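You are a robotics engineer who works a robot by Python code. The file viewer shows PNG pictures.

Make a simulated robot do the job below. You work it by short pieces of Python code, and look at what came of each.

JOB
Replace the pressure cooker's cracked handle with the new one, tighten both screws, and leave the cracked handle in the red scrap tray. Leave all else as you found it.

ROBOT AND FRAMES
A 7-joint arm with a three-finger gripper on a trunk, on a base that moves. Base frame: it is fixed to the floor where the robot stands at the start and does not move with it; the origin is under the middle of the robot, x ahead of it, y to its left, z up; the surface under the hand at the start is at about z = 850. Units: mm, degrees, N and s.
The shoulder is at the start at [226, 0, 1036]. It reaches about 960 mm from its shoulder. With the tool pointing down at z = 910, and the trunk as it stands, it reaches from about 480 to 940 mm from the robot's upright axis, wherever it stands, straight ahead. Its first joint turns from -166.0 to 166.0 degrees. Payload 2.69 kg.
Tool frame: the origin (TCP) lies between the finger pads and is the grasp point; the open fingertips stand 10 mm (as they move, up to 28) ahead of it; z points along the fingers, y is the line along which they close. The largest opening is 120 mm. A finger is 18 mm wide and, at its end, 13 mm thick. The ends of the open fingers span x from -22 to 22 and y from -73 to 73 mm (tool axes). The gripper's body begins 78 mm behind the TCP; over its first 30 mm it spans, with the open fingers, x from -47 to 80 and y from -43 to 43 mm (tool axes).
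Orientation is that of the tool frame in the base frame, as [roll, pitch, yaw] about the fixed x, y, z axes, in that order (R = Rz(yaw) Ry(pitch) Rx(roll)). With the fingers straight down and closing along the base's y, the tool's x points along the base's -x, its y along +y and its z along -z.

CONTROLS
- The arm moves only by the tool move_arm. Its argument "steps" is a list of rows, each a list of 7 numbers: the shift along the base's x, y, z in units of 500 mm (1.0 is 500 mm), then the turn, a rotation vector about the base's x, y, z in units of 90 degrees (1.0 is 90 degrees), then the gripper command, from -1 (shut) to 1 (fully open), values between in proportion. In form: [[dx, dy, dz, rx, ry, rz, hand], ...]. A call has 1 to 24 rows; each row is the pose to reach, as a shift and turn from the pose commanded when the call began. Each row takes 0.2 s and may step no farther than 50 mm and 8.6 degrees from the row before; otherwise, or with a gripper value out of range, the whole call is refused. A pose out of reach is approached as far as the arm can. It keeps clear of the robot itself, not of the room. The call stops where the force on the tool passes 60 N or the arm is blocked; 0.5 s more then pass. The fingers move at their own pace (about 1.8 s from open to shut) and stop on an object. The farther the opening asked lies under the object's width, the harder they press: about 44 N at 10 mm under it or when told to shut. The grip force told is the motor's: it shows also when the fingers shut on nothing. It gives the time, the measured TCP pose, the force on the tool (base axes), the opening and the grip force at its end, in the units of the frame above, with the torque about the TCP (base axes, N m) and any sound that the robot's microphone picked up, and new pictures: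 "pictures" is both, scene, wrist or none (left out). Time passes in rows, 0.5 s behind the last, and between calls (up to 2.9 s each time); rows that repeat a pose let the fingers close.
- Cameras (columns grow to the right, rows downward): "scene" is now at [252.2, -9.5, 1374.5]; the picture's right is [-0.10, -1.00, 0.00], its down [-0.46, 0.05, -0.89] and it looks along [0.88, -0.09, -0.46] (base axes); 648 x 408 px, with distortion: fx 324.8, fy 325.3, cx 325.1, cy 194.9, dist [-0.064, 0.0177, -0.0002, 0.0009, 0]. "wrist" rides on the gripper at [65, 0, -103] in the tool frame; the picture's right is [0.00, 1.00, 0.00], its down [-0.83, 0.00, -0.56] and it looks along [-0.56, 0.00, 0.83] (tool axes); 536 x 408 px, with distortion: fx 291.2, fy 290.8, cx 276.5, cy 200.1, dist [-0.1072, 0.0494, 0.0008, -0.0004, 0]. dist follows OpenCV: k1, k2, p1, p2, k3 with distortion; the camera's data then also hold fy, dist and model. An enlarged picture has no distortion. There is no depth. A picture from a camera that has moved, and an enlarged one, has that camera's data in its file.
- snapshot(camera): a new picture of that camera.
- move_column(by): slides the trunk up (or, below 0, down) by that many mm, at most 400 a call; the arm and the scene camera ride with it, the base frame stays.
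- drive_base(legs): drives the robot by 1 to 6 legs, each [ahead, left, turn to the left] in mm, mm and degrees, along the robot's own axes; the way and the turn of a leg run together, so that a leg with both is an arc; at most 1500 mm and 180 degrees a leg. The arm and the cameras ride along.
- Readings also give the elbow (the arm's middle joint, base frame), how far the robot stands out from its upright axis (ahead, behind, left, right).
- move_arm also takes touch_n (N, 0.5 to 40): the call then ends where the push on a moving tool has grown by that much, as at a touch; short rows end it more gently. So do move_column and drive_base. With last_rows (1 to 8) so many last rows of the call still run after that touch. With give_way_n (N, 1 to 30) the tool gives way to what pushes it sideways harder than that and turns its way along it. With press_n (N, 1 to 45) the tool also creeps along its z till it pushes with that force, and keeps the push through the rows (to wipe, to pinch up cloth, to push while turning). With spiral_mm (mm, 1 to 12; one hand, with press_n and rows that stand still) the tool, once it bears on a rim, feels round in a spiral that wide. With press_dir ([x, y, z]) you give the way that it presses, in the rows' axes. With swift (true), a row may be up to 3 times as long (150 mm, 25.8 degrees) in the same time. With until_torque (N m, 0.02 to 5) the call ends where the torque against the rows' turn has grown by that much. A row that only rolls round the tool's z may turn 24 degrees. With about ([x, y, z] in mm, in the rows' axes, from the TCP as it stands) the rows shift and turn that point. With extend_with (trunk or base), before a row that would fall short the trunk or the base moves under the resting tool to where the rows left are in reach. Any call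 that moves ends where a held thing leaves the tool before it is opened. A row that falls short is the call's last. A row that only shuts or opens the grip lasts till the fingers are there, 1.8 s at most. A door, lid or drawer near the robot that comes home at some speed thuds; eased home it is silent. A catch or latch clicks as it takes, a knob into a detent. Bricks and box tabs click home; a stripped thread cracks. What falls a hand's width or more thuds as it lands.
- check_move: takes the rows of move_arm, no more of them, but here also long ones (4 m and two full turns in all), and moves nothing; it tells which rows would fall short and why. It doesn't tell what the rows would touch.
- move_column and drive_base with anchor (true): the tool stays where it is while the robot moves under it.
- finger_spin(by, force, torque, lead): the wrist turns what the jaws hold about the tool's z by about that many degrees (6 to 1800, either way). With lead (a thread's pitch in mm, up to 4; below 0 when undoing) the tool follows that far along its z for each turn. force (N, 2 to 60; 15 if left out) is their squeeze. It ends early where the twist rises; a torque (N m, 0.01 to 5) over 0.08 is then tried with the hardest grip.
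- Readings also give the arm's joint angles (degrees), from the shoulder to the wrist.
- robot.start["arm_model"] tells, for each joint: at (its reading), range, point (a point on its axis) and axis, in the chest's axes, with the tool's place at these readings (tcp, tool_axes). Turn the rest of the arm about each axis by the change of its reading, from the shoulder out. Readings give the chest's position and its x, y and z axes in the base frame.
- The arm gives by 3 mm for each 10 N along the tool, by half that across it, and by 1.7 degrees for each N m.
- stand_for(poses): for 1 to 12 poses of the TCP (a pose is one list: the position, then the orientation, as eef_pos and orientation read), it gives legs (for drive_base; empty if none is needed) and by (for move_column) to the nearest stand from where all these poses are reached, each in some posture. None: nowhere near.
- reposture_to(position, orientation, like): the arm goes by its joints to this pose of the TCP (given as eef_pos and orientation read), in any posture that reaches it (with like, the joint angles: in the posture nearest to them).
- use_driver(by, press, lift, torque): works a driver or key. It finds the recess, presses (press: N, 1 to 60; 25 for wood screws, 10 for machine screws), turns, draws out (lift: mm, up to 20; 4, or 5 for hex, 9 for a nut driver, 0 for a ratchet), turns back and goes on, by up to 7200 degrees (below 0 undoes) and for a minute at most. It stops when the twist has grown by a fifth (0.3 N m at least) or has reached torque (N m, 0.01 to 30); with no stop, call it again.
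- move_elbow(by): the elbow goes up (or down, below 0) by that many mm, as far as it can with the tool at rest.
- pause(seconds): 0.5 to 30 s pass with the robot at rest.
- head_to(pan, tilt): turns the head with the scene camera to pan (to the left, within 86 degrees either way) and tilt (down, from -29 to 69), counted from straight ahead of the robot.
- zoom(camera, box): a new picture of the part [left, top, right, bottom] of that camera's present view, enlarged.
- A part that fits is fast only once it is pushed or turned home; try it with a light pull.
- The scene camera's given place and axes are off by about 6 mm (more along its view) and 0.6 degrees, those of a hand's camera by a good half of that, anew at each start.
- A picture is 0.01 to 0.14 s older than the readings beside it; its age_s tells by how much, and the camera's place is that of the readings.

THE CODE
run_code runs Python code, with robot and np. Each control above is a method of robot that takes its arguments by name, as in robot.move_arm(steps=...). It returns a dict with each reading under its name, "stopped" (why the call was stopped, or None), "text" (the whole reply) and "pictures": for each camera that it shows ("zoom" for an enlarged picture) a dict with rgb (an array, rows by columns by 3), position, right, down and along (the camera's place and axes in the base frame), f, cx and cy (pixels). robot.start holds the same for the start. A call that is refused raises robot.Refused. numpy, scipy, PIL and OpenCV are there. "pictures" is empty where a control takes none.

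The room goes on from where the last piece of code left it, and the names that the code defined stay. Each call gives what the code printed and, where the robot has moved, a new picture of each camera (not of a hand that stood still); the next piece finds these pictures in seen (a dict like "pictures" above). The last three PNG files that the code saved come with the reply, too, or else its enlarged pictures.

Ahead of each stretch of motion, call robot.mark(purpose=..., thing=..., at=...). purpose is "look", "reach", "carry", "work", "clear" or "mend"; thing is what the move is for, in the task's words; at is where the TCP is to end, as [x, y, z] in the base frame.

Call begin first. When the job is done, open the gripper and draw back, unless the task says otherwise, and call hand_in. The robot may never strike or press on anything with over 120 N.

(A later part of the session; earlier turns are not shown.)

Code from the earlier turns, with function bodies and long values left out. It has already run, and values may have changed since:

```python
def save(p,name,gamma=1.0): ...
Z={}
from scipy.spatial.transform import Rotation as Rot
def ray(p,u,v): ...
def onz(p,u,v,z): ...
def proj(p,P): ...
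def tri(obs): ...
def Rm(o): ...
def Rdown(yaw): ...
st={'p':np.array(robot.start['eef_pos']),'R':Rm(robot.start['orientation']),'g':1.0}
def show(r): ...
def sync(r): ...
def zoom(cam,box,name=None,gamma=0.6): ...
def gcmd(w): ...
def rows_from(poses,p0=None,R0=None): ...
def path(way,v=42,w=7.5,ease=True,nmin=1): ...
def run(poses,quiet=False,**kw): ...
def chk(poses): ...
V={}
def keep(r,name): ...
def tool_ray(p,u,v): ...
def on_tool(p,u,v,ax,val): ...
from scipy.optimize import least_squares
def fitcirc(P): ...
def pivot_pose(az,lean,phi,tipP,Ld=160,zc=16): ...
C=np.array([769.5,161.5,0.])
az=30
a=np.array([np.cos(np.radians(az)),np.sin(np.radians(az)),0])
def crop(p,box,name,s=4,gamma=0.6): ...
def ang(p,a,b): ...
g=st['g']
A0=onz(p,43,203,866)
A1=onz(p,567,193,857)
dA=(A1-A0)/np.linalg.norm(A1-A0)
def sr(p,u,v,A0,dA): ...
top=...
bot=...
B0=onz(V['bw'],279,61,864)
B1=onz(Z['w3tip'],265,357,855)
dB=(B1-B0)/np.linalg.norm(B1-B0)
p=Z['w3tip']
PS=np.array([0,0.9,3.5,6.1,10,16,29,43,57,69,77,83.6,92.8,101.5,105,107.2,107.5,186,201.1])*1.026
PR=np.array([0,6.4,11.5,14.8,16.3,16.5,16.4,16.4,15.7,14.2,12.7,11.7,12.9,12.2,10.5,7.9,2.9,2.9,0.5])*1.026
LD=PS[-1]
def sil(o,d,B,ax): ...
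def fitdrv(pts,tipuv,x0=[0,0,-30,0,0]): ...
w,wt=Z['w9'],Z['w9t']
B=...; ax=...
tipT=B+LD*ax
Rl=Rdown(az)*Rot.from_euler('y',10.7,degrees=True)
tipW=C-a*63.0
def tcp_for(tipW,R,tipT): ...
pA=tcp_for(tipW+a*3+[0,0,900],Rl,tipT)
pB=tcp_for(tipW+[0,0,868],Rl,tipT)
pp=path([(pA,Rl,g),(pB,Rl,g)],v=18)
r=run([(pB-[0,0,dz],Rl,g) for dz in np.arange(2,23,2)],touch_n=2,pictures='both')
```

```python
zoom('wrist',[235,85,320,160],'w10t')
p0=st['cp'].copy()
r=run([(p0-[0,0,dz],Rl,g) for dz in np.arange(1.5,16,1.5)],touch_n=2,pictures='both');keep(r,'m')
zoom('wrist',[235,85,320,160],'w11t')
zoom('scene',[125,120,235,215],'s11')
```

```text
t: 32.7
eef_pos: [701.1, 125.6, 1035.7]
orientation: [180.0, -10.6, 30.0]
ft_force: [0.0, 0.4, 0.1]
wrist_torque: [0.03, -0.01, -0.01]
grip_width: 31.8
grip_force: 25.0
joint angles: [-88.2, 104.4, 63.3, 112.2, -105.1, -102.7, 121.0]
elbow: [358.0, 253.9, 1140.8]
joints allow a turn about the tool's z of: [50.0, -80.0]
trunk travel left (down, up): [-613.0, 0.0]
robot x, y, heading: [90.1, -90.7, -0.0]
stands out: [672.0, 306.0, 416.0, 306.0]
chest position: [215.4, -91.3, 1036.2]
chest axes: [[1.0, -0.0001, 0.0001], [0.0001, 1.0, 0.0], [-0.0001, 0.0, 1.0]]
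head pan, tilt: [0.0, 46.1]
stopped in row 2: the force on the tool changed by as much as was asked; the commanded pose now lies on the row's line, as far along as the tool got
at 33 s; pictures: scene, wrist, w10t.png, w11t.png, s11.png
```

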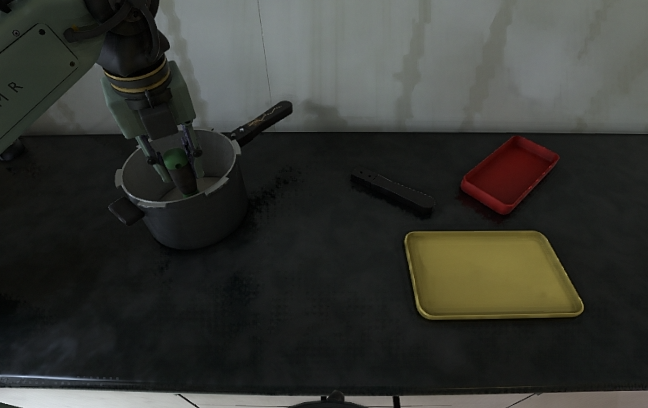

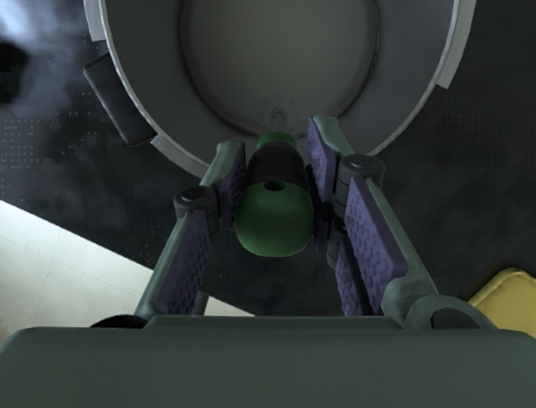

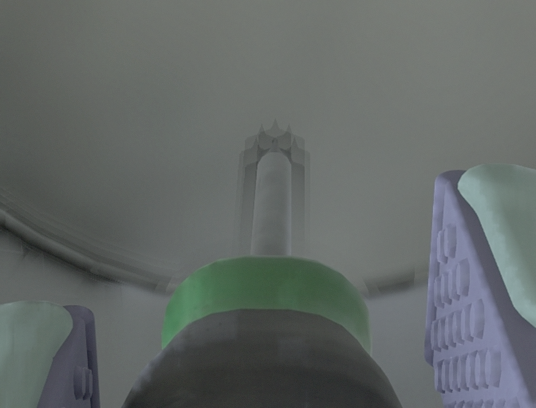

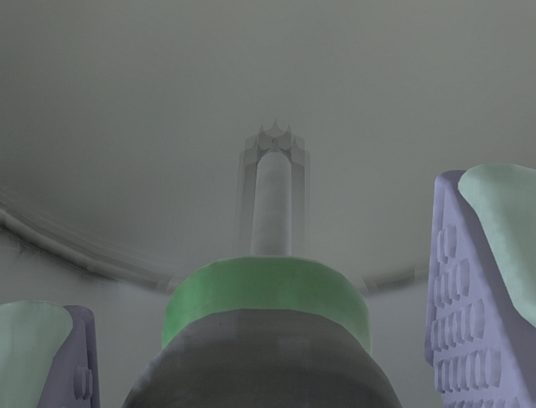

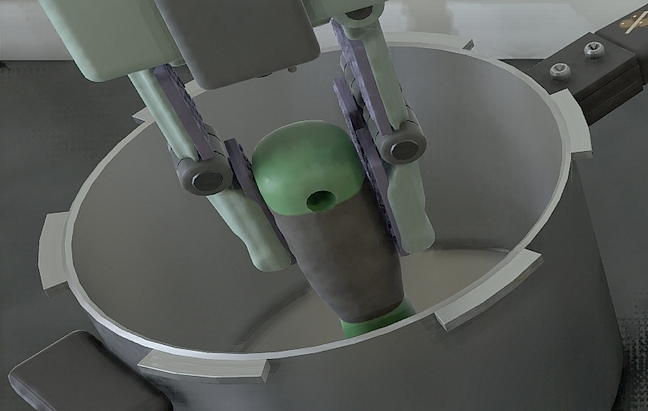

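```python
p0=st['cp'].copy()
xh=Rl.apply([1,0,0])
r=run([(p0,Rl,gcmd(37)),(p0-xh*3,Rl,gcmd(37)),(p0-xh*8,Rl,gcmd(37))],pictures='both');keep(r,'n')
zoom('wrist',[220,90,340,260],'w12')
zoom('wrist',[245,90,310,150],'w12t')
zoom('scene',[125,120,235,215],'s12')
```

```text
t: 34.4
eef_pos: [695.2, 122.7, 1034.8]
orientation: [180.0, -10.6, 30.0]
ft_force: [0.3, 0.2, -0.3]
wrist_torque: [0.0, 0.01, -0.02]
grip_width: 37.0
grip_force: 0.0
joint angles: [-90.3, 107.1, 64.4, 113.5, -107.5, -99.8, 121.2]
elbow: [344.0, 247.6, 1156.6]
joints allow a turn about the tool's z of: [50.0, -40.0]
trunk travel left (down, up): [-613.0, 0.0]
robot x, y, heading: [90.1, -90.7, -0.0]
stands out: [666.0, 306.0, 414.0, 306.0]
chest position: [215.7, -90.2, 1035.3]
chest axes: [[1.0, -0.0001, 0.0], [0.0001, 1.0, 0.0], [0.0, 0.0, 1.0]]
head pan, tilt: [0.0, 46.1]
at 34 s; pictures: scene, wrist, w12.png, w12t.png, s12.png
```

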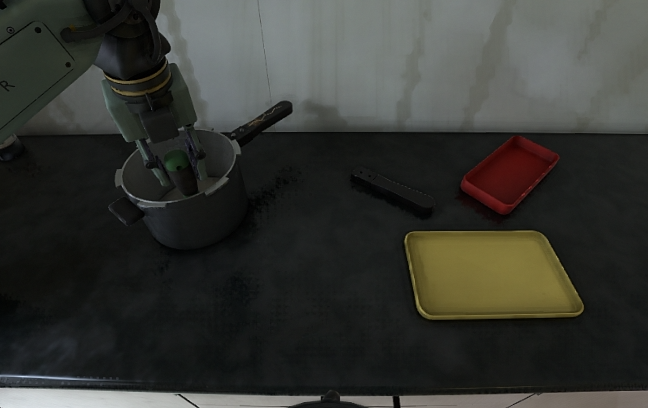

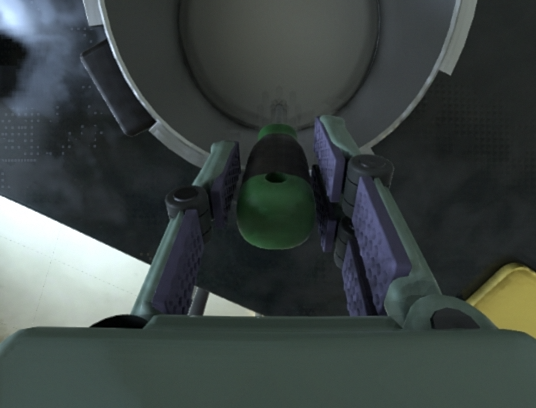

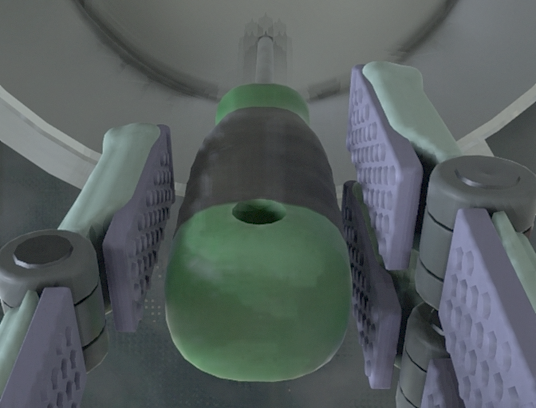

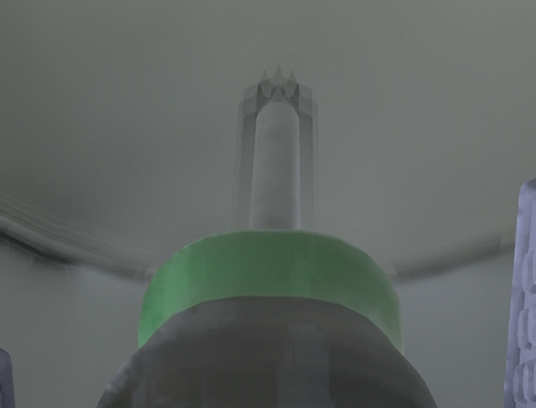

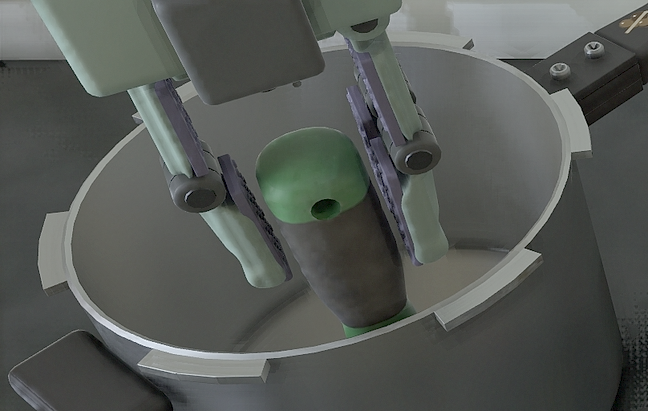

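```python
PS0=PS/1.026;PR0=PR/1.026
w,wt=Z['w12'],Z['w12t']
pts=[(w,165,295),(w,173,340),(w,200,369),(w,260,382),(w,315,369),(w,343,338),(w,351,295),(w,175,235),(w,341,235),(w,191,168),(w,328,168),(wt,138,335),(wt,160,268),(wt,215,235),(wt,275,229),(wt,335,238),(wt,385,272),(wt,404,335)]
for sc in (1.026,1.0):
    PS=PS0*sc;PR=PR0*sc;LD=PS[-1]
    B,ax=fitdrv(pts,(wt,279,86))
print(st['p']+st['R'].apply(B+LD*ax))
```

```text
butt [ -9.98  -0.77 -17.52] tip [-15.46   3.32 188.69] tilt [-1.52  1.14] res [-0.33  0.25 -0.02 -1.04 -0.02  0.38  0.04  0.18 -0.06  0.88  0.38  0.3   0.75 -0.83 -1.69 -0.66  0.83  0.48 -0.    0.38 -0.01]
butt [ -7.99  -0.77 -19.81] tip [-13.45   3.22 181.17] tilt [-1.56  1.14] res [-0.35  0.24  0.   -1.   -0.    0.37  0.02  0.15 -0.07  0.83  0.35  0.28  0.72 -0.83 -1.66 -0.66  0.79  0.46  0.    0.44 -0.01]
[714.22 129.96 854.24]
at 34 s; pictures: none, as the robot has not moved
```

```python
PS=PS0*1.012;PR=PR0*1.012;LD=PS[-1]
B=np.array([-9.0,-0.4,-18.7])
Rn=st['cR']*Rot.from_euler('yx',[-1.55,-0.5],degrees=True)
pn=st['cp']+st['cR'].apply(B)-Rn.apply([0,0,-25])
pp=path([(pn,Rn,gcmd(37))],v=5,nmin=3)
r=run(pp+[(pn,Rn,gcmd(37)),(pn,Rn,-1),(pn,Rn,-1),(pn,Rn,-1)],pictures='both');keep(r,'o')
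zoom('wrist',[220,70,340,240],'w13')
zoom('wrist',[245,75,310,135],'w13t')
zoom('scene',[125,120,235,215],'s13')
```

```text
t: 36.8
eef_pos: [688.1, 117.8, 1026.9]
orientation: [179.1, -9.3, 30.1]
ft_force: [-1.3, -0.4, -0.5]
mean force: [-0.2, -0.11, 0.3]
wrist_torque: [0.0, 0.01, 0.02]
grip_width: 31.8
grip_force: 43.6
joint angles: [-91.0, 106.0, 64.3, 114.8, -108.3, -99.9, 120.5]
elbow: [343.1, 252.5, 1149.9]
joints allow a turn about the tool's z of: [50.0, -40.0]
trunk travel left (down, up): [-613.0, 0.0]
robot x, y, heading: [90.1, -90.7, -0.0]
stands out: [660.0, 306.0, 416.0, 306.0]
chest position: [215.7, -90.2, 1035.3]
chest axes: [[1.0, -0.0001, 0.0], [0.0001, 1.0, 0.0], [0.0, 0.0, 1.0]]
head pan, tilt: [0.0, 46.1]
at 37 s; pictures: scene, wrist, w13.png, w13t.png, s13.png
```

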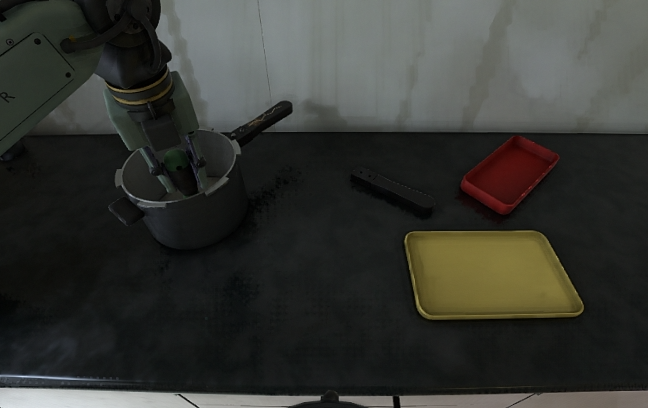

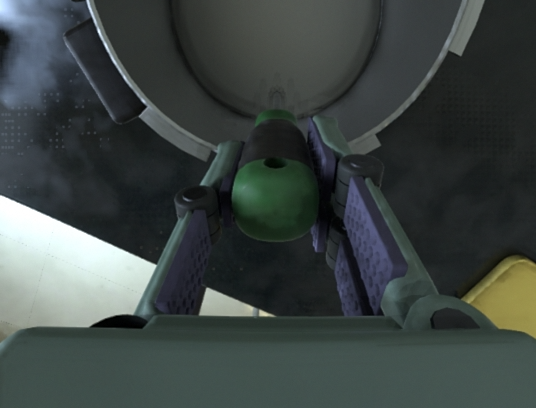

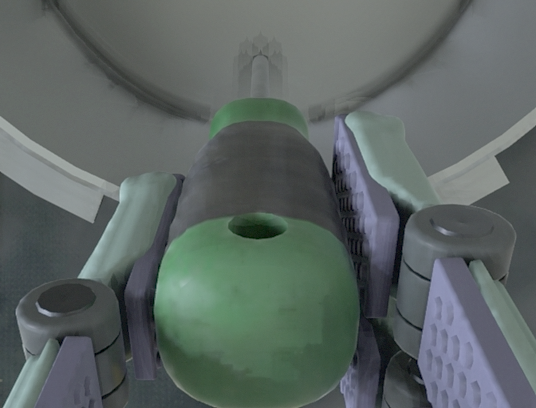

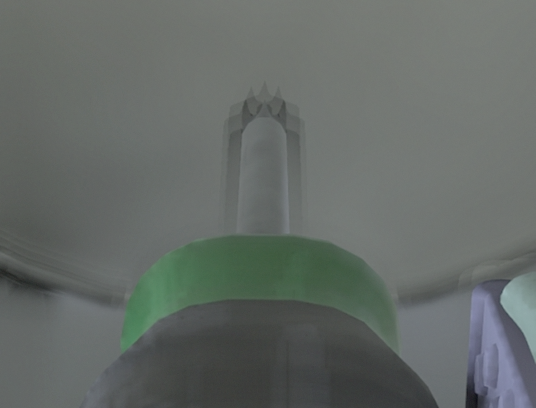

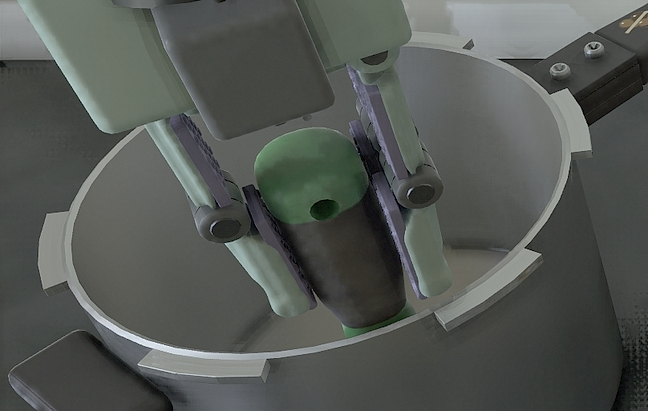

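```python
w,wt=Z['w13'],Z['w13t']
pts=[(w,154,315),(w,164,365),(w,195,398),(w,322,398),(w,350,362),(w,360,315),(w,168,247),(w,344,247),(w,189,175),(w,325,175),(wt,121,340),(wt,145,275),(wt,200,242),(wt,262,236),(wt,325,244),(wt,378,280),(wt,400,345)]
B,ax=fitdrv(pts,(wt,264,102))
tipT=B+LD*ax
n1,e1=tri([(Z['w1scr'],346,169),(Z['w8scr'],155,292)]);n2,e2=tri([(Z['w1scr'],289,235),(Z['w8scr'],316,232)])
print(n1,e1,n2,e2,np.linalg.norm(n2-n1),np.degrees(np.arctan2(*(n2-n1)[1::-1])))
print(np.linalg.norm((n1-C)[:2]))
```

```text
butt [  0.12  -1.6  -23.51] tip [  0.52  -1.02 180.  ] tilt [0.11 0.16] res [ 0.08  0.05 -0.6  -0.11  0.04  0.34  0.33 -0.06  0.64  0.28  0.4   0.75 -0.69 -1.63 -0.62  0.73  0.43 -0.05  0.37 -0.01]
[877.43  88.79 946.9 ] [np.float64(3.6731261023867927), np.float64(3.6731261023868083)] [897.57  74.4  944.85] [np.float64(3.6227341716934087), np.float64(3.622734171693317)] 24.834554617801214 -35.53855414527828
130.1411078189168
at 37 s; pictures: none, as the robot has not moved
```

```python
tipT=np.array([0.3,-0.5,179.])
Rs=Rdown(108);g=-1
up=st['cR'].apply([0,0,-1])
pT=tcp_for([874,77,992],Rs,tipT)
pp=path([(st['cp']+a*16+[0,0,60],Rdown(34)*Rot.from_euler('y',7,degrees=True),g),(np.array([735,118,1172]),Rdown(55)*Rot.from_euler('y',3,degrees=True),g),(pT,Rs,g)],v=36)
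for p,R,_ in pp:
    t=p+R.apply(tipT);print(p,t,round(np.linalg.norm((t-C)[:2])))
chk(pp)
```

```text
[ 690.69  121.34 1045.37] [713.86 134.65 868.38] 62
[ 699.56  125.59 1081.79] [718.2  138.44 904.23] 56
[ 710.35  124.47 1121.11] [724.05 136.3  943.02] 52
[ 723.12  121.16 1158.97] [732.   131.26 980.47] 48
[ 737.79  117.32 1172.  ] [742.69 125.39 993.25] 45
[ 754.17  113.1  1171.99] [757.79 120.32 993.18] 43
[ 772.2   108.13 1171.97] [774.67 114.34 993.09] 47
[ 791.91  102.43 1171.89] [793.39 107.47 992.97] 59
[ 813.34   96.01 1171.75] [813.99  99.76 992.79] 76
[ 836.5    88.87 1171.53] [836.51  91.23 992.55] 97
[ 861.43   81.04 1171.21] [861.    81.93 992.21] 121
[ 874.57   76.87 1171.  ] [874.  77. 992.] 134
would fall short: row 4, 5, 6, 7, 8 (row 4: the arm would meet the robot's body; short by 11.0 mm and 2.0 degrees; another posture of the arm reaches the last pose; with extend_with the robot looks for a place from which the rows are in reach)
at 37 s; pictures: scene, wrist
```

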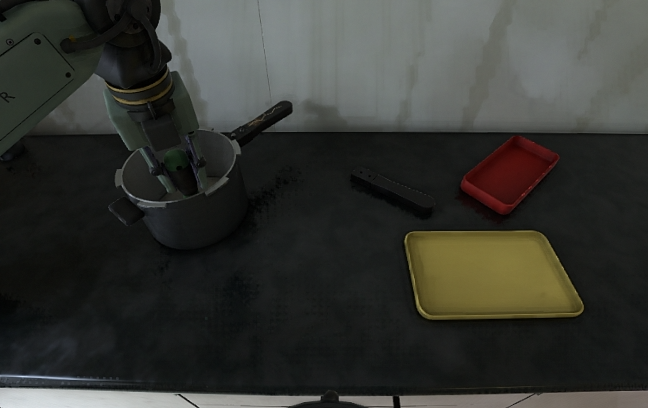

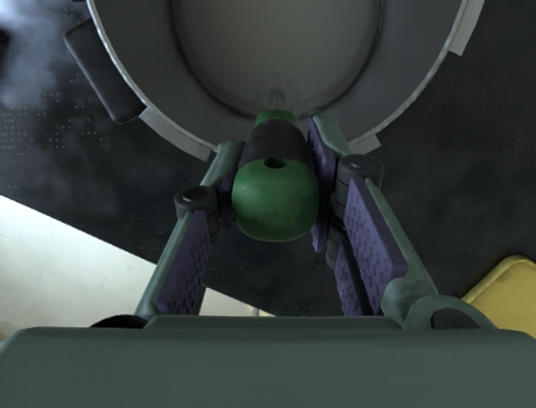

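```python
pp=path([(st['cp']+a*24+[0,0,45],Rdown(33)*Rot.from_euler('y',8,degrees=True),g),(np.array([785,108,1160]),Rdown(55)*Rot.from_euler('y',5,degrees=True),g),(pT,Rs,g)],v=36)
for p,R,_ in pp:
    t=p+R.apply(tipT);print(p,t,round(np.linalg.norm((t-C)[:2])))
chk(pp)
```

```text
[ 692.84  123.29 1041.25] [716.82 137.   864.4 ] 58
[ 706.88  129.63 1069.73] [727.91 143.76 892.54] 45
[ 726.04  126.95 1099.3 ] [743.75 141.33 921.76] 33
[ 749.43  120.14 1129.86] [763.78 134.43 952.  ] 28
[ 772.1   112.36 1152.89] [783.13 126.2  974.77] 38
[ 789.52  106.57 1160.86] [797.68 119.57 982.52] 51
[ 804.61  101.79 1163.5 ] [810.99 113.61 985.  ] 63
[ 819.01   97.19 1165.71] [823.77 107.61 987.08] 76
[ 832.49   92.8  1167.52] [835.79 101.65 988.76] 89
[ 844.76   88.67 1168.93] [846.81  95.78 990.08] 101
[ 855.59   84.84 1169.96] [856.59  90.08 991.04] 113
[ 864.69   81.36 1170.63] [864.89  84.61 991.66] 123
[ 871.82   78.26 1170.96] [871.45  79.45 991.96] 131
[ 874.57   76.87 1171.  ] [874.  77. 992.] 134
every row is in reach
at 37 s; pictures: scene, wrist
```

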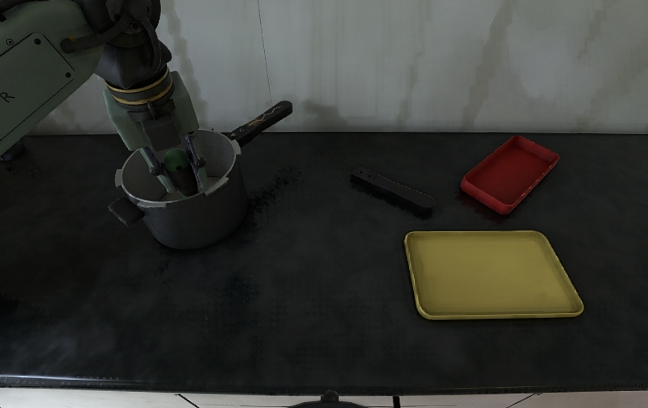

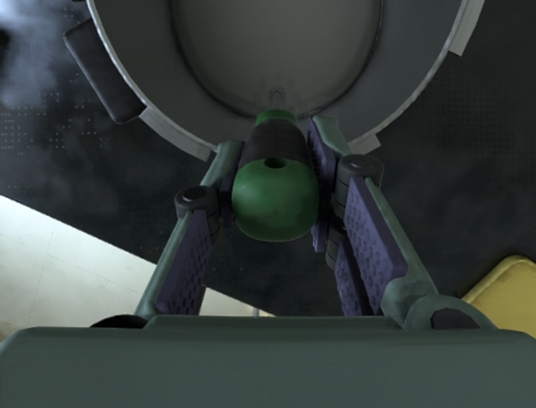

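```python
robot.mark(purpose='carry',thing='screwdriver to the outer screw',at=[874.,77.,1145.])
r=run(pp,pictures='both');keep(r,'p')
zoom('wrist',[240,55,320,116],'w14')
zoom('scene',[212,98,272,146],'s14')
```

```text
t: 40.1
eef_pos: [875.1, 77.9, 1171.4]
orientation: [179.7, -0.1, 108.3]
ft_force: [0.4, -0.4, -1.2]
wrist_torque: [0.0, -0.01, 0.02]
grip_width: 31.8
grip_force: 44.0
joint angles: [-44.3, 123.3, 84.5, 46.2, -112.1, -115.7, 63.1]
elbow: [555.3, 92.7, 1237.7]
joints allow a turn about the tool's z of: [100.0, -230.0]
trunk travel left (down, up): [-613.0, 0.0]
robot x, y, heading: [90.1, -90.7, -0.0]
stands out: [832.0, 306.0, 306.0, 306.0]
chest position: [215.6, -90.2, 1035.7]
chest axes: [[1.0, -0.0001, 0.0001], [0.0001, 1.0, 0.0], [-0.0001, 0.0, 1.0]]
head pan, tilt: [0.0, 46.1]
at 40 s; pictures: scene, wrist, w14.png, s14.png
```

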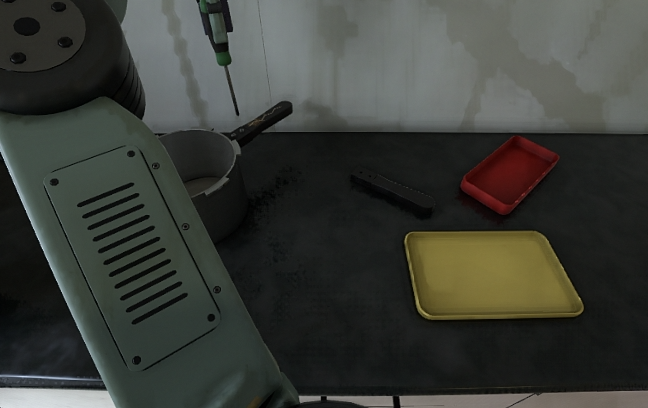

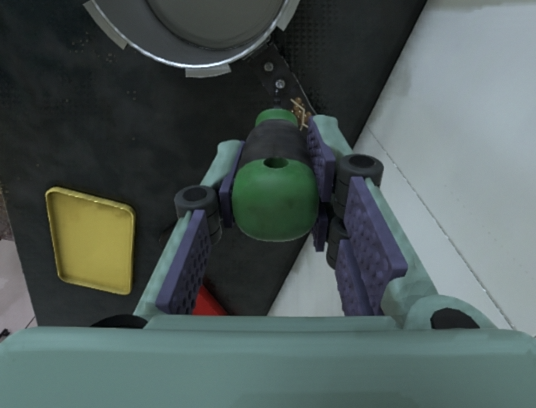

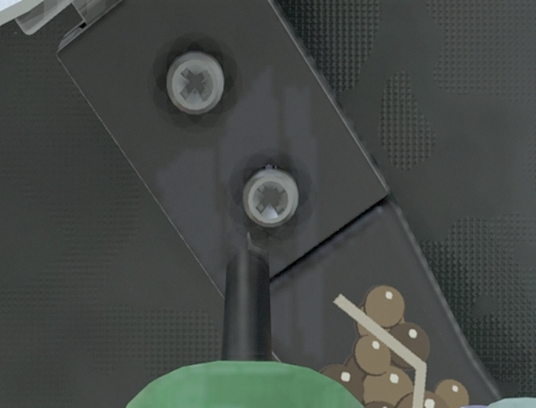

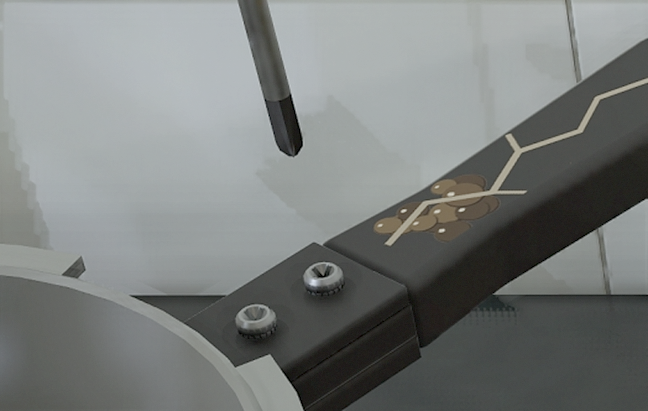

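```python
def shifted(p,uv,P):
    q=dict(p);o,d=ray(p,*uv);e=np.array(P)-o;q['position']=o+(e-(e@d)*d);return q
def rel(w,tw,s,ts,pairs):
    T=st['p']+st['R'].apply(tipT)
    w2=shifted(w,tw,T);s2=shifted(s,ts,T)
    print('cam shifts',w2['position']-w['position'],s2['position']-s['position'])
    out=[]
    for a_,b_ in pairs:
        X,e=tri([(w2,*a_),(s2,*b_)]);print(X,'rel',X-T,np.round(e,2));out.append(X)
    return T,out
T,(sN,sF)=rel(Z['w14'],(249,238),Z['s14'],(293,156),[((196,81),(255,313)),((270,199),(323,270))])
print(np.linalg.norm(sN-sF),np.degrees(np.arctan2(*(sF-sN)[1::-1])))
print('head dia',np.linalg.norm(onz(Z['w14'],243,198,sF[2]-2)-onz(Z['w14'],298,198,sF[2]-2)))
```

```text
cam shifts [-1.17  0.09 -0.11] [-3.38 -0.69 -5.68]
[862.39  91.52 957.88] rel [-12.93  12.9  -34.52] [0.45 0.45]
[879.17  78.49 958.38] rel [  3.84  -0.13 -34.02] [0.23 0.23]
21.244225571428693 -37.83329847460796
head dia 8.979631418234169
at 40 s; pictures: none, as the robot has not moved
```

```python
pT=st['cp']+(sF-T)+[0,0,5]
robot.mark(purpose='reach',thing='outer screw',at=list(map(float,pT)))
r=run(path([(pT+[0,0,8],Rs,g),(pT,Rs,g)],v=12)+[(pT,Rs,g)],pictures='both',quiet=True);show(r);keep(r,'q')
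zoom('wrist',[245,60,310,110],'w15')
zoom('scene',[222,112,262,142],'s15')
```

```text
{'t': 41.3, 'stopped': None, 'eef_pos': [879.9, 76.1, 1143.2], 'orientation': [179.7, -0.1, 108.3], 'ft_force': [-0.3, 0.0, -0.8], 'wrist_torque': [-0.02, 0.0, 0.0], 'grip_width': 31.8, 'grip_force': 43.9, 'joint angles': [-46.7, 121.7, 85.1, 51.7, -113.2, -112.3, 60.8], 'elbow': [549.7, 103.9, 1228.2]}
at 41 s; pictures: scene, wrist, w15.png, s15.png
```

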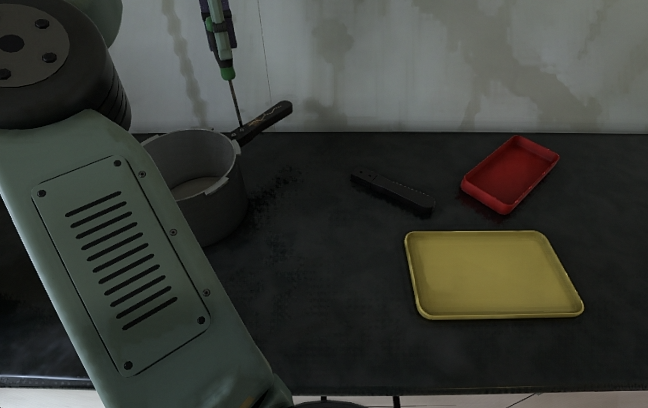

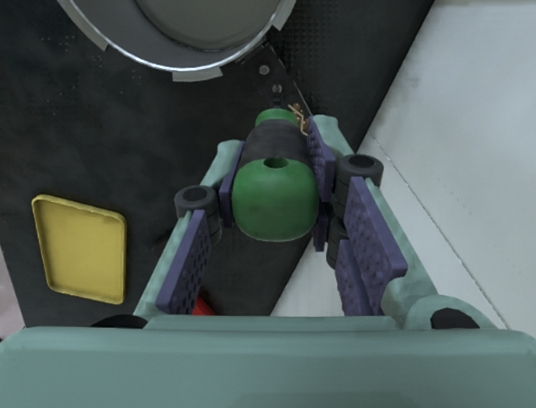

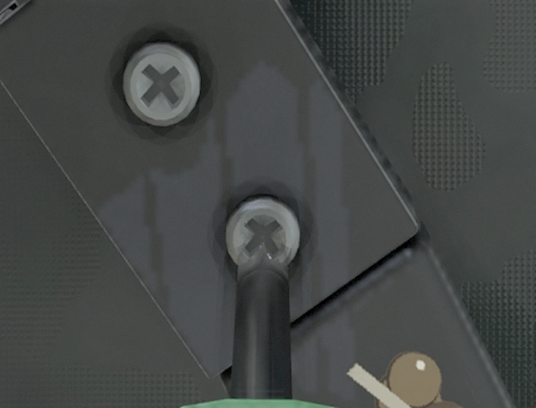

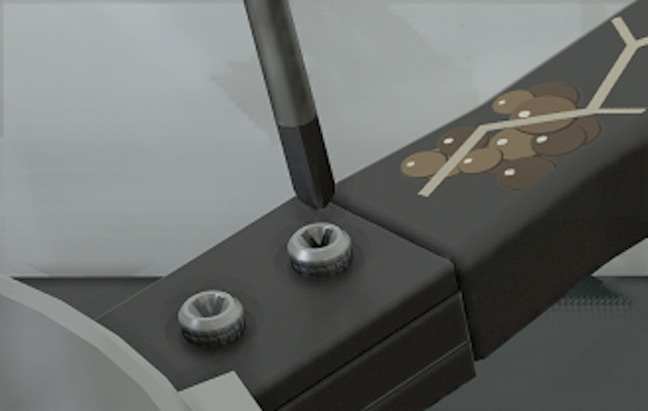

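```python
robot.mark(purpose='work',thing='undo the outer screw',at=list(map(float,pT)))
r=robot.use_driver(by=-1440,press=12,lift=4);print(r['text']);sync(r);st['cp']=st['p'].copy();st['cR']=st['R']
zoom('wrist',[245,60,310,110],'w16')
zoom('scene',[222,112,262,142],'s16')
```

```text
t: 104.1
eef_pos: [879.6, 77.5, 1141.2]
orientation: [-179.7, -0.3, -63.9]
ft_force: [-0.5, 0.7, -0.9]
wrist_torque: [0.01, 0.0, -0.01]
grip_width: 31.8
grip_force: 44.0
joint angles: [-46.7, 118.9, 80.3, 52.1, -108.9, -114.0, -128.2]
elbow: [555.5, 113.5, 1216.6]
trunk travel left (down, up): [-616.0, -2.0]
robot x, y, heading: [90.1, -90.7, -0.0]
stands out: [839.0, 306.0, 306.0, 306.0]
chest position: [216.4, -91.2, 1039.4]
chest axes: [[1.0, -0.0001, 0.0], [0.0001, 1.0, 0.0], [0.0, 0.0, 1.0]]
head pan, tilt: [0.0, 46.1]
turned: -655.0
at 104 s; pictures: scene, wrist, w16.png, s16.png
```

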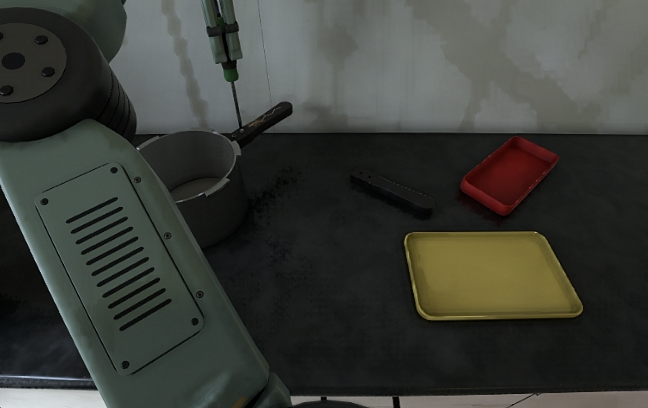

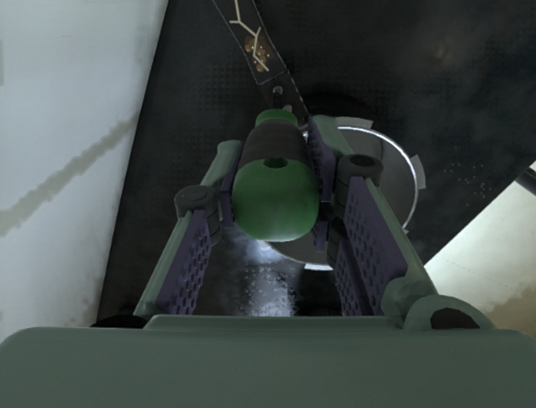

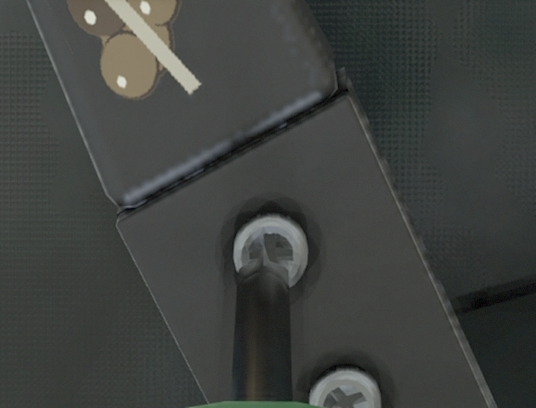

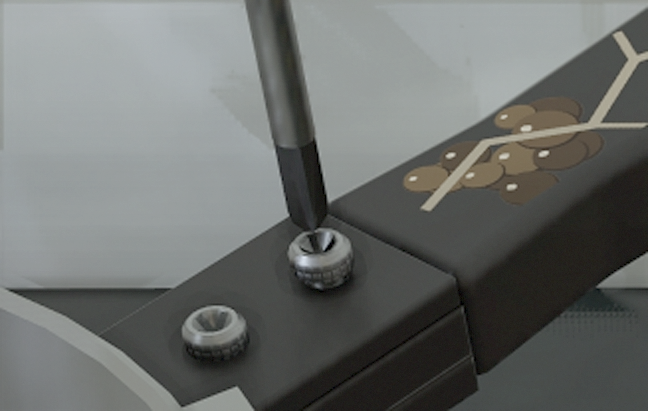

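```python
import time
t0=time.time()
def drv(by,name,**kw):
    r=robot.use_driver(by=by,**kw);sync(r);st['cp']=st['p'].copy();st['cR']=st['R']
    tx=r['text'].split('\n');print(r['t'],r['eef_pos'],r['orientation'],r['ft_force'],r['joint angles'][-1],r['chest position'],r['stopped'],[l for l in tx[tx.index([l for l in tx if l.startswith('head pan')][0])+1:]])
    zoom('scene',[222,112,262,142],name)
    return r
r=drv(-1440,'s17',press=10,lift=4)
print(time.time()-t0)
```

```text
154.1 [881.0, 76.9, 1143.2] [179.9, -0.8, -83.6] [0.8, 0.3, -0.1] -107.8 [216.5, -91.2, 1038.9] None ['turned: -912.0']
42.01965379714966
at 154 s; pictures: scene, wrist, s17.png
```

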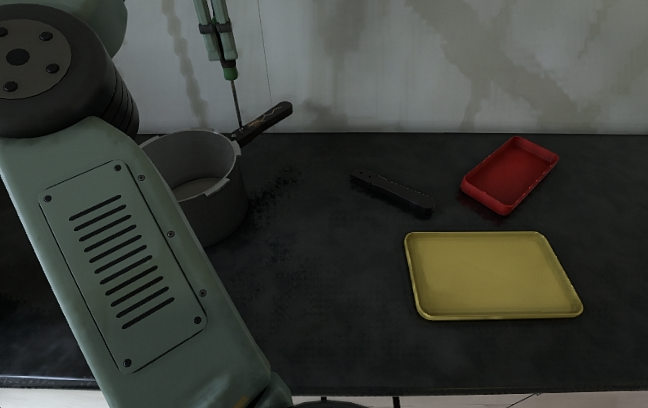

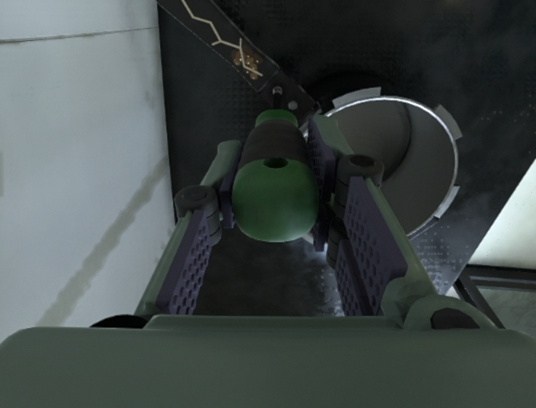

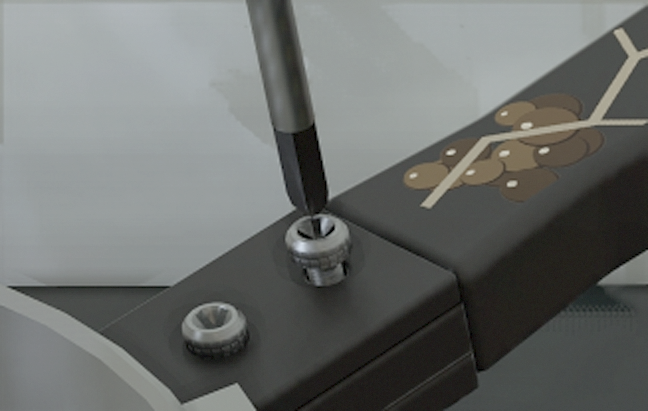

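```python
r=drv(-900,'s18',press=8,lift=4)
```

```text
183.8 [878.2, 76.8, 1144.1] [179.9, -0.6, -95.8] [0.1, 0.1, -1.3] -95.8 [216.3, -90.4, 1036.2] it comes no further out ['turned: -547.0', 'stopped: it comes no further out']
at 184 s; pictures: scene, wrist, s18.png
```

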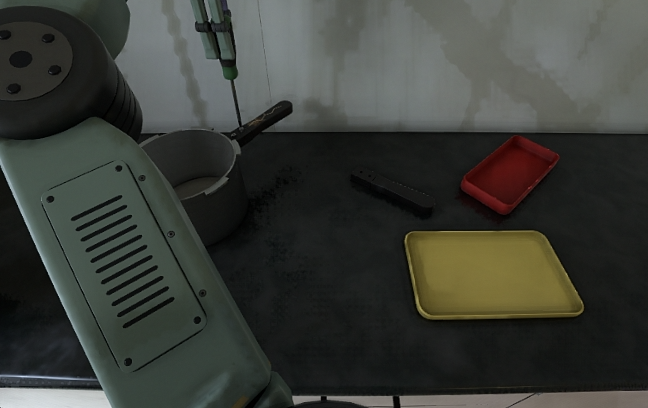

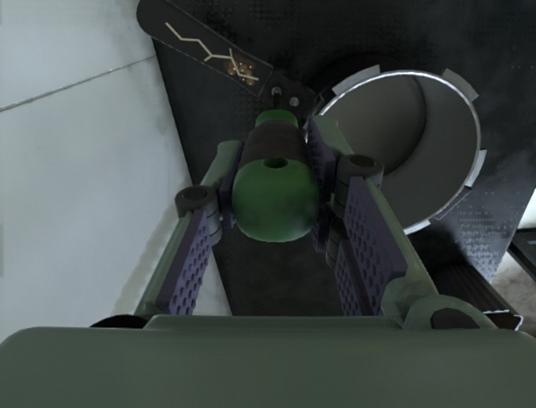

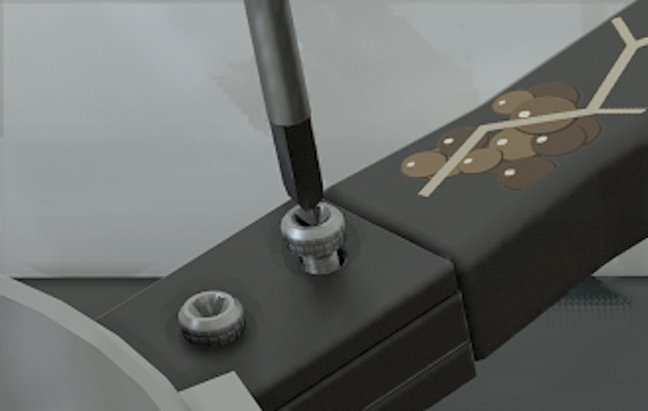

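```python
Rv=Rdown(-96)
Tn=st['p']+st['R'].apply(tipT)
pN=tcp_for(Tn+(sN-sF)+[0,0,0]+[0.2,-0.4,3.2],Rv,tipT)
robot.mark(purpose='reach',thing='inner screw',at=list(map(float,pN)))
r=run(path([(st['cp']+[0,0,8],st['cR'],g),(pN+[0,0,5],Rv,g),(pN,Rv,g)],v=8,ease=False)+[(pN,Rv,g)],pictures='both',quiet=True);show(r)
zoom('wrist',[245,60,310,110],'w19')
zoom('scene',[217,112,257,142],'s19')
```

```text
{'t': 185.3, 'stopped': None, 'eef_pos': [863.1, 86.8, 1144.7], 'orientation': [179.9, 0.1, -95.9], 'ft_force': [-0.4, 1.0, -1.0], 'wrist_torque': [0.02, 0.0, 0.02], 'grip_width': 31.8, 'grip_force': 44.2, 'joint angles': [-50.1, 119.7, 79.2, 55.4, -110.2, -114.7, -96.7], 'elbow': [542.6, 123.8, 1221.8]}
at 185 s; pictures: scene, wrist, w19.png, s19.png
```

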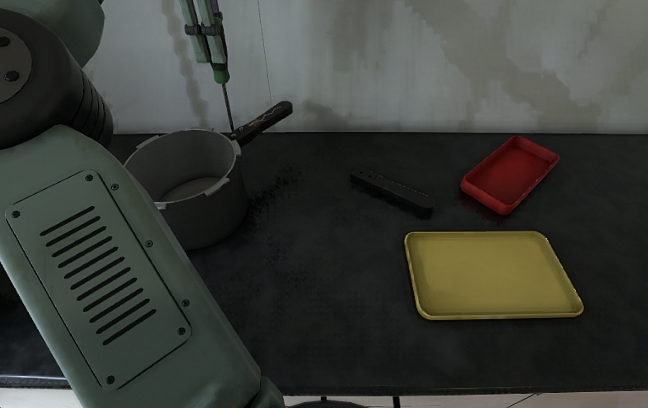

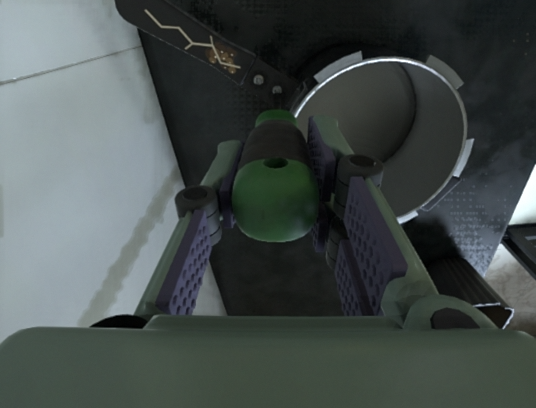

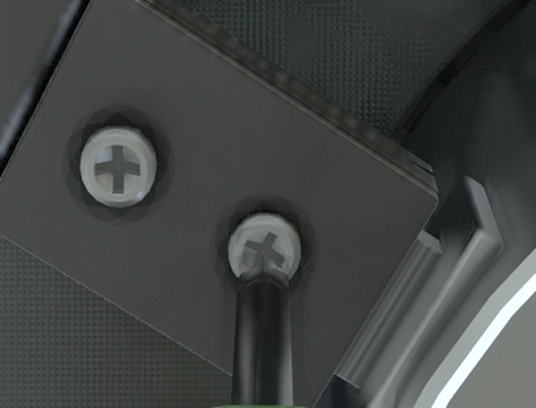

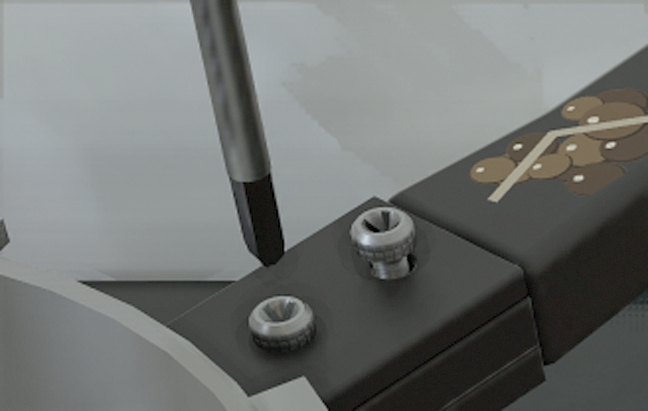

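```python
T,(sN2,)=rel(Z['w19'],(264,252),Z['s19'],(271,265),[((265,250),(281,308))])
off=sN2-T
if np.linalg.norm(off[:2])>1.6:
    r=run([(st['cp']+[off[0],off[1],0],Rv,g)],pictures='none',quiet=True)
robot.mark(purpose='work',thing='undo the inner screw',at=list(map(float,st['cp'])))
r=drv(-1900,'s20',press=12,lift=4)
```

```text
cam shifts [-0.09  0.21  0.05] [-2.2  -5.52 -5.85]
[863.41  87.62 958.03] rel [ 0.12  0.83 -7.67] [0.69 0.69]
236.6 [863.7, 89.9, 1141.7] [-180.0, -0.9, -68.9] [0.3, 0.2, 0.0] -123.3 [217.1, -92.3, 1035.2] None ['turned: -708.0']
at 237 s; pictures: scene, wrist, s20.png
```

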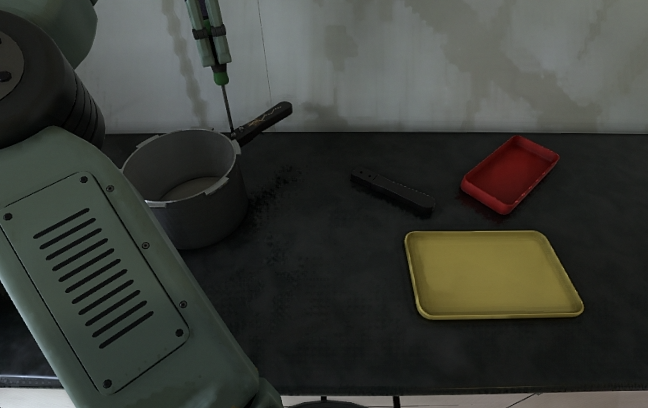

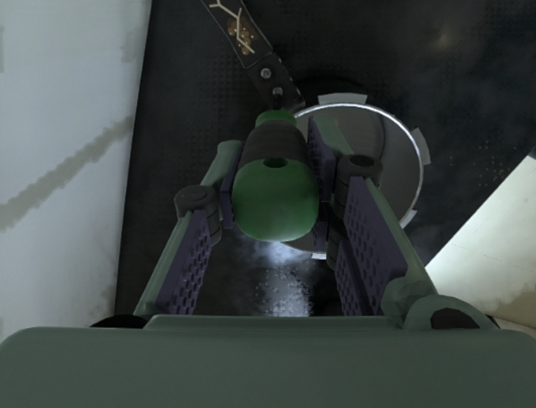

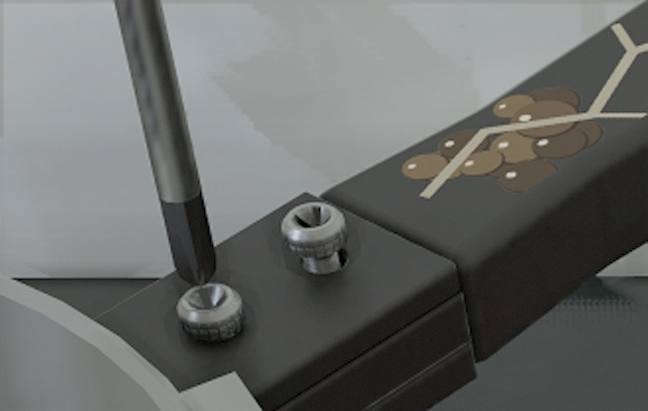

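```python
r=drv(-1150,'s21',press=9,lift=4)
```

```text
283.2 [863.6, 89.2, 1143.9] [-179.8, -0.7, -88.9] [-1.3, 0.9, -2.0] -103.2 [215.6, -91.3, 1035.0] None ['turned: -913.0']
at 283 s; pictures: scene, wrist, s21.png
```

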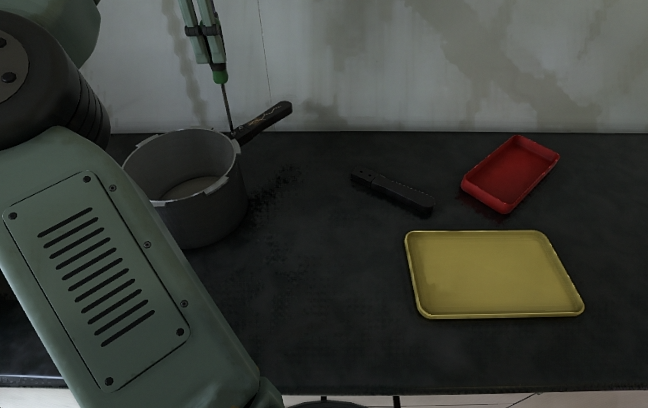

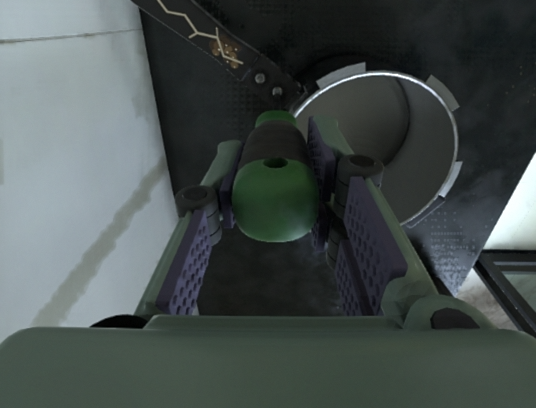

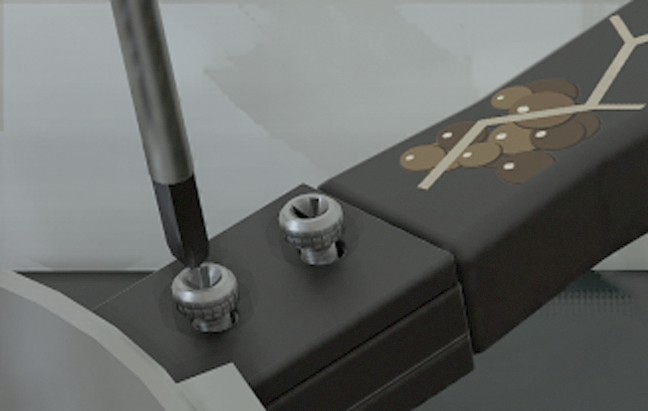

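```python
r=drv(-360,'s22',press=6,lift=4)
zoom('wrist',[245,60,310,110],'w22')
```

```text
302.8 [862.8, 89.7, 1140.0] [-179.9, -1.2, -103.2] [-0.3, -0.1, -1.2] -88.7 [216.7, -90.2, 1035.2] None ['turned: -359.0']
at 303 s; pictures: scene, wrist, s22.png, w22.png
```

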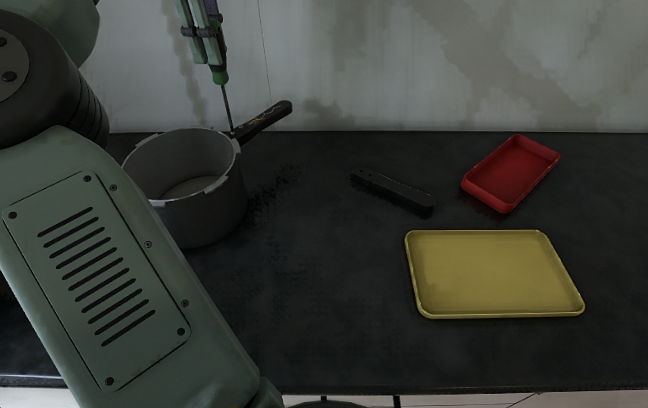

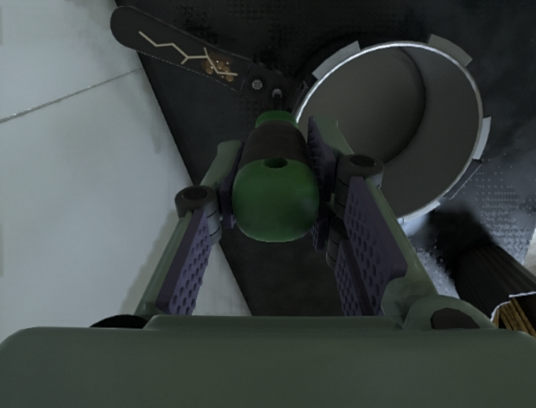

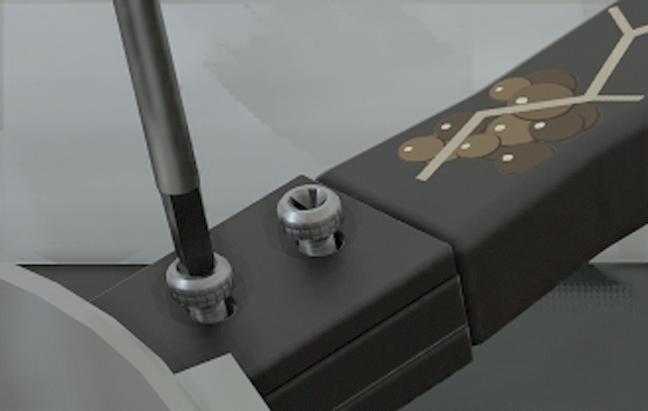

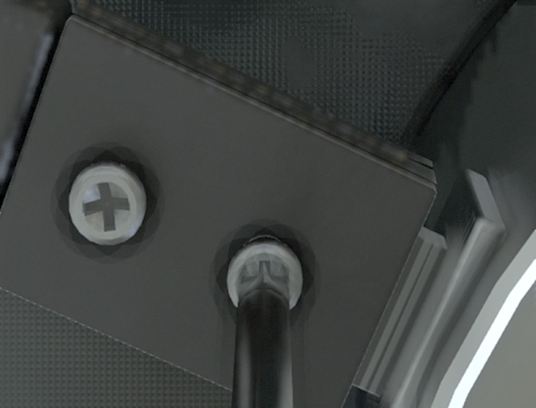

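```python
def rel2(w,tw,s,ts,pairs):
    P,R=w['eef'];T=P+R.apply(tipT)
    w2=shifted(w,tw,T);s2=shifted(s,ts,T)
    return [tri([(w2,*a_),(s2,*b_)])[0] for a_,b_ in pairs]
a15=rel2(Z['w15'],(264,246),Z['s15'],(319,208),[((161,86),(211,303)),((262,236),(319,234)),((419,227),(302,195)),((208,376),(455,260))])
a19=rel2(Z['w19'],(264,252),Z['s19'],(271,265),[((265,250),(281,308)),((118,170),(382,218))])
print(a15[1]-a15[0],a19[1]-a19[0]);print([x-a15[0] for x in a15])
zoom('scene',[222,120,254,150],'s23')
zoom('scene',[345,162,380,190],'s23n')
zoom('wrist',[270,70,330,130],'w23')
```

```text
[ 16.72 -12.56   0.42] [ 16.64 -12.33   4.47]
[array([0., 0., 0.]), array([ 16.72, -12.56,   0.42]), array([34.91, -6.12, -4.73]), array([ 16.06, -32.08,  -3.99])]
at 303 s; pictures: s23.png, s23n.png, w23.png
```

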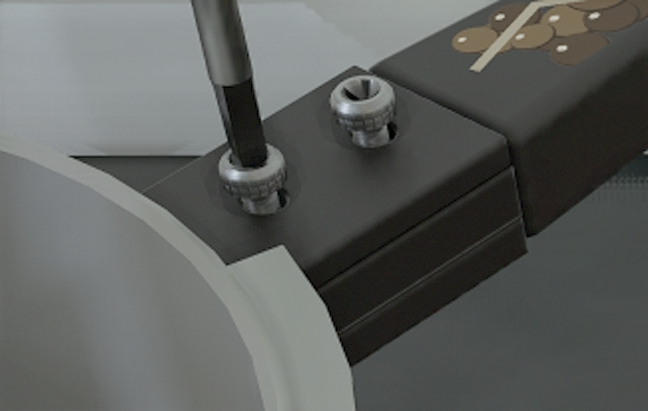

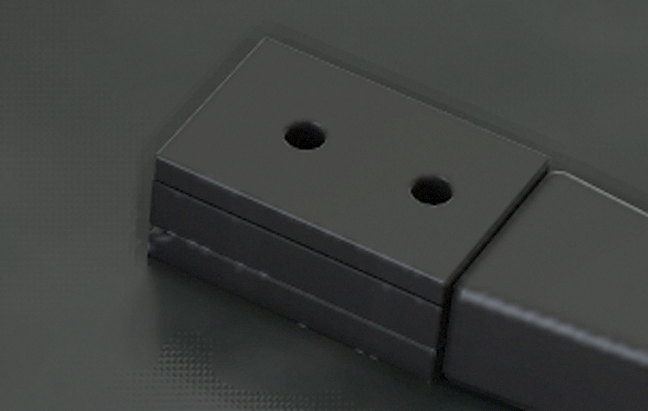

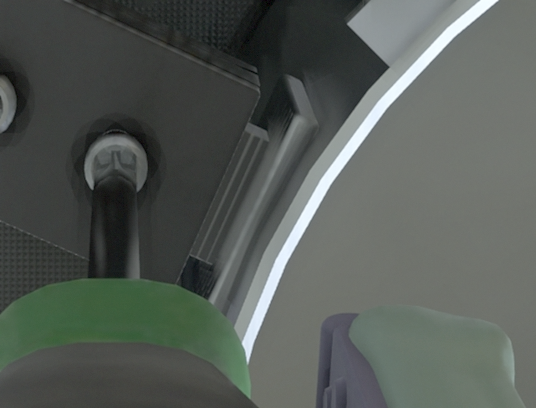

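```python
zoom('wrist',[285,30,495,230],'w24')
zoom('scene',[140,115,260,215],'s24')
```

```text
at 303 s; pictures: w24.png, s24.png
```

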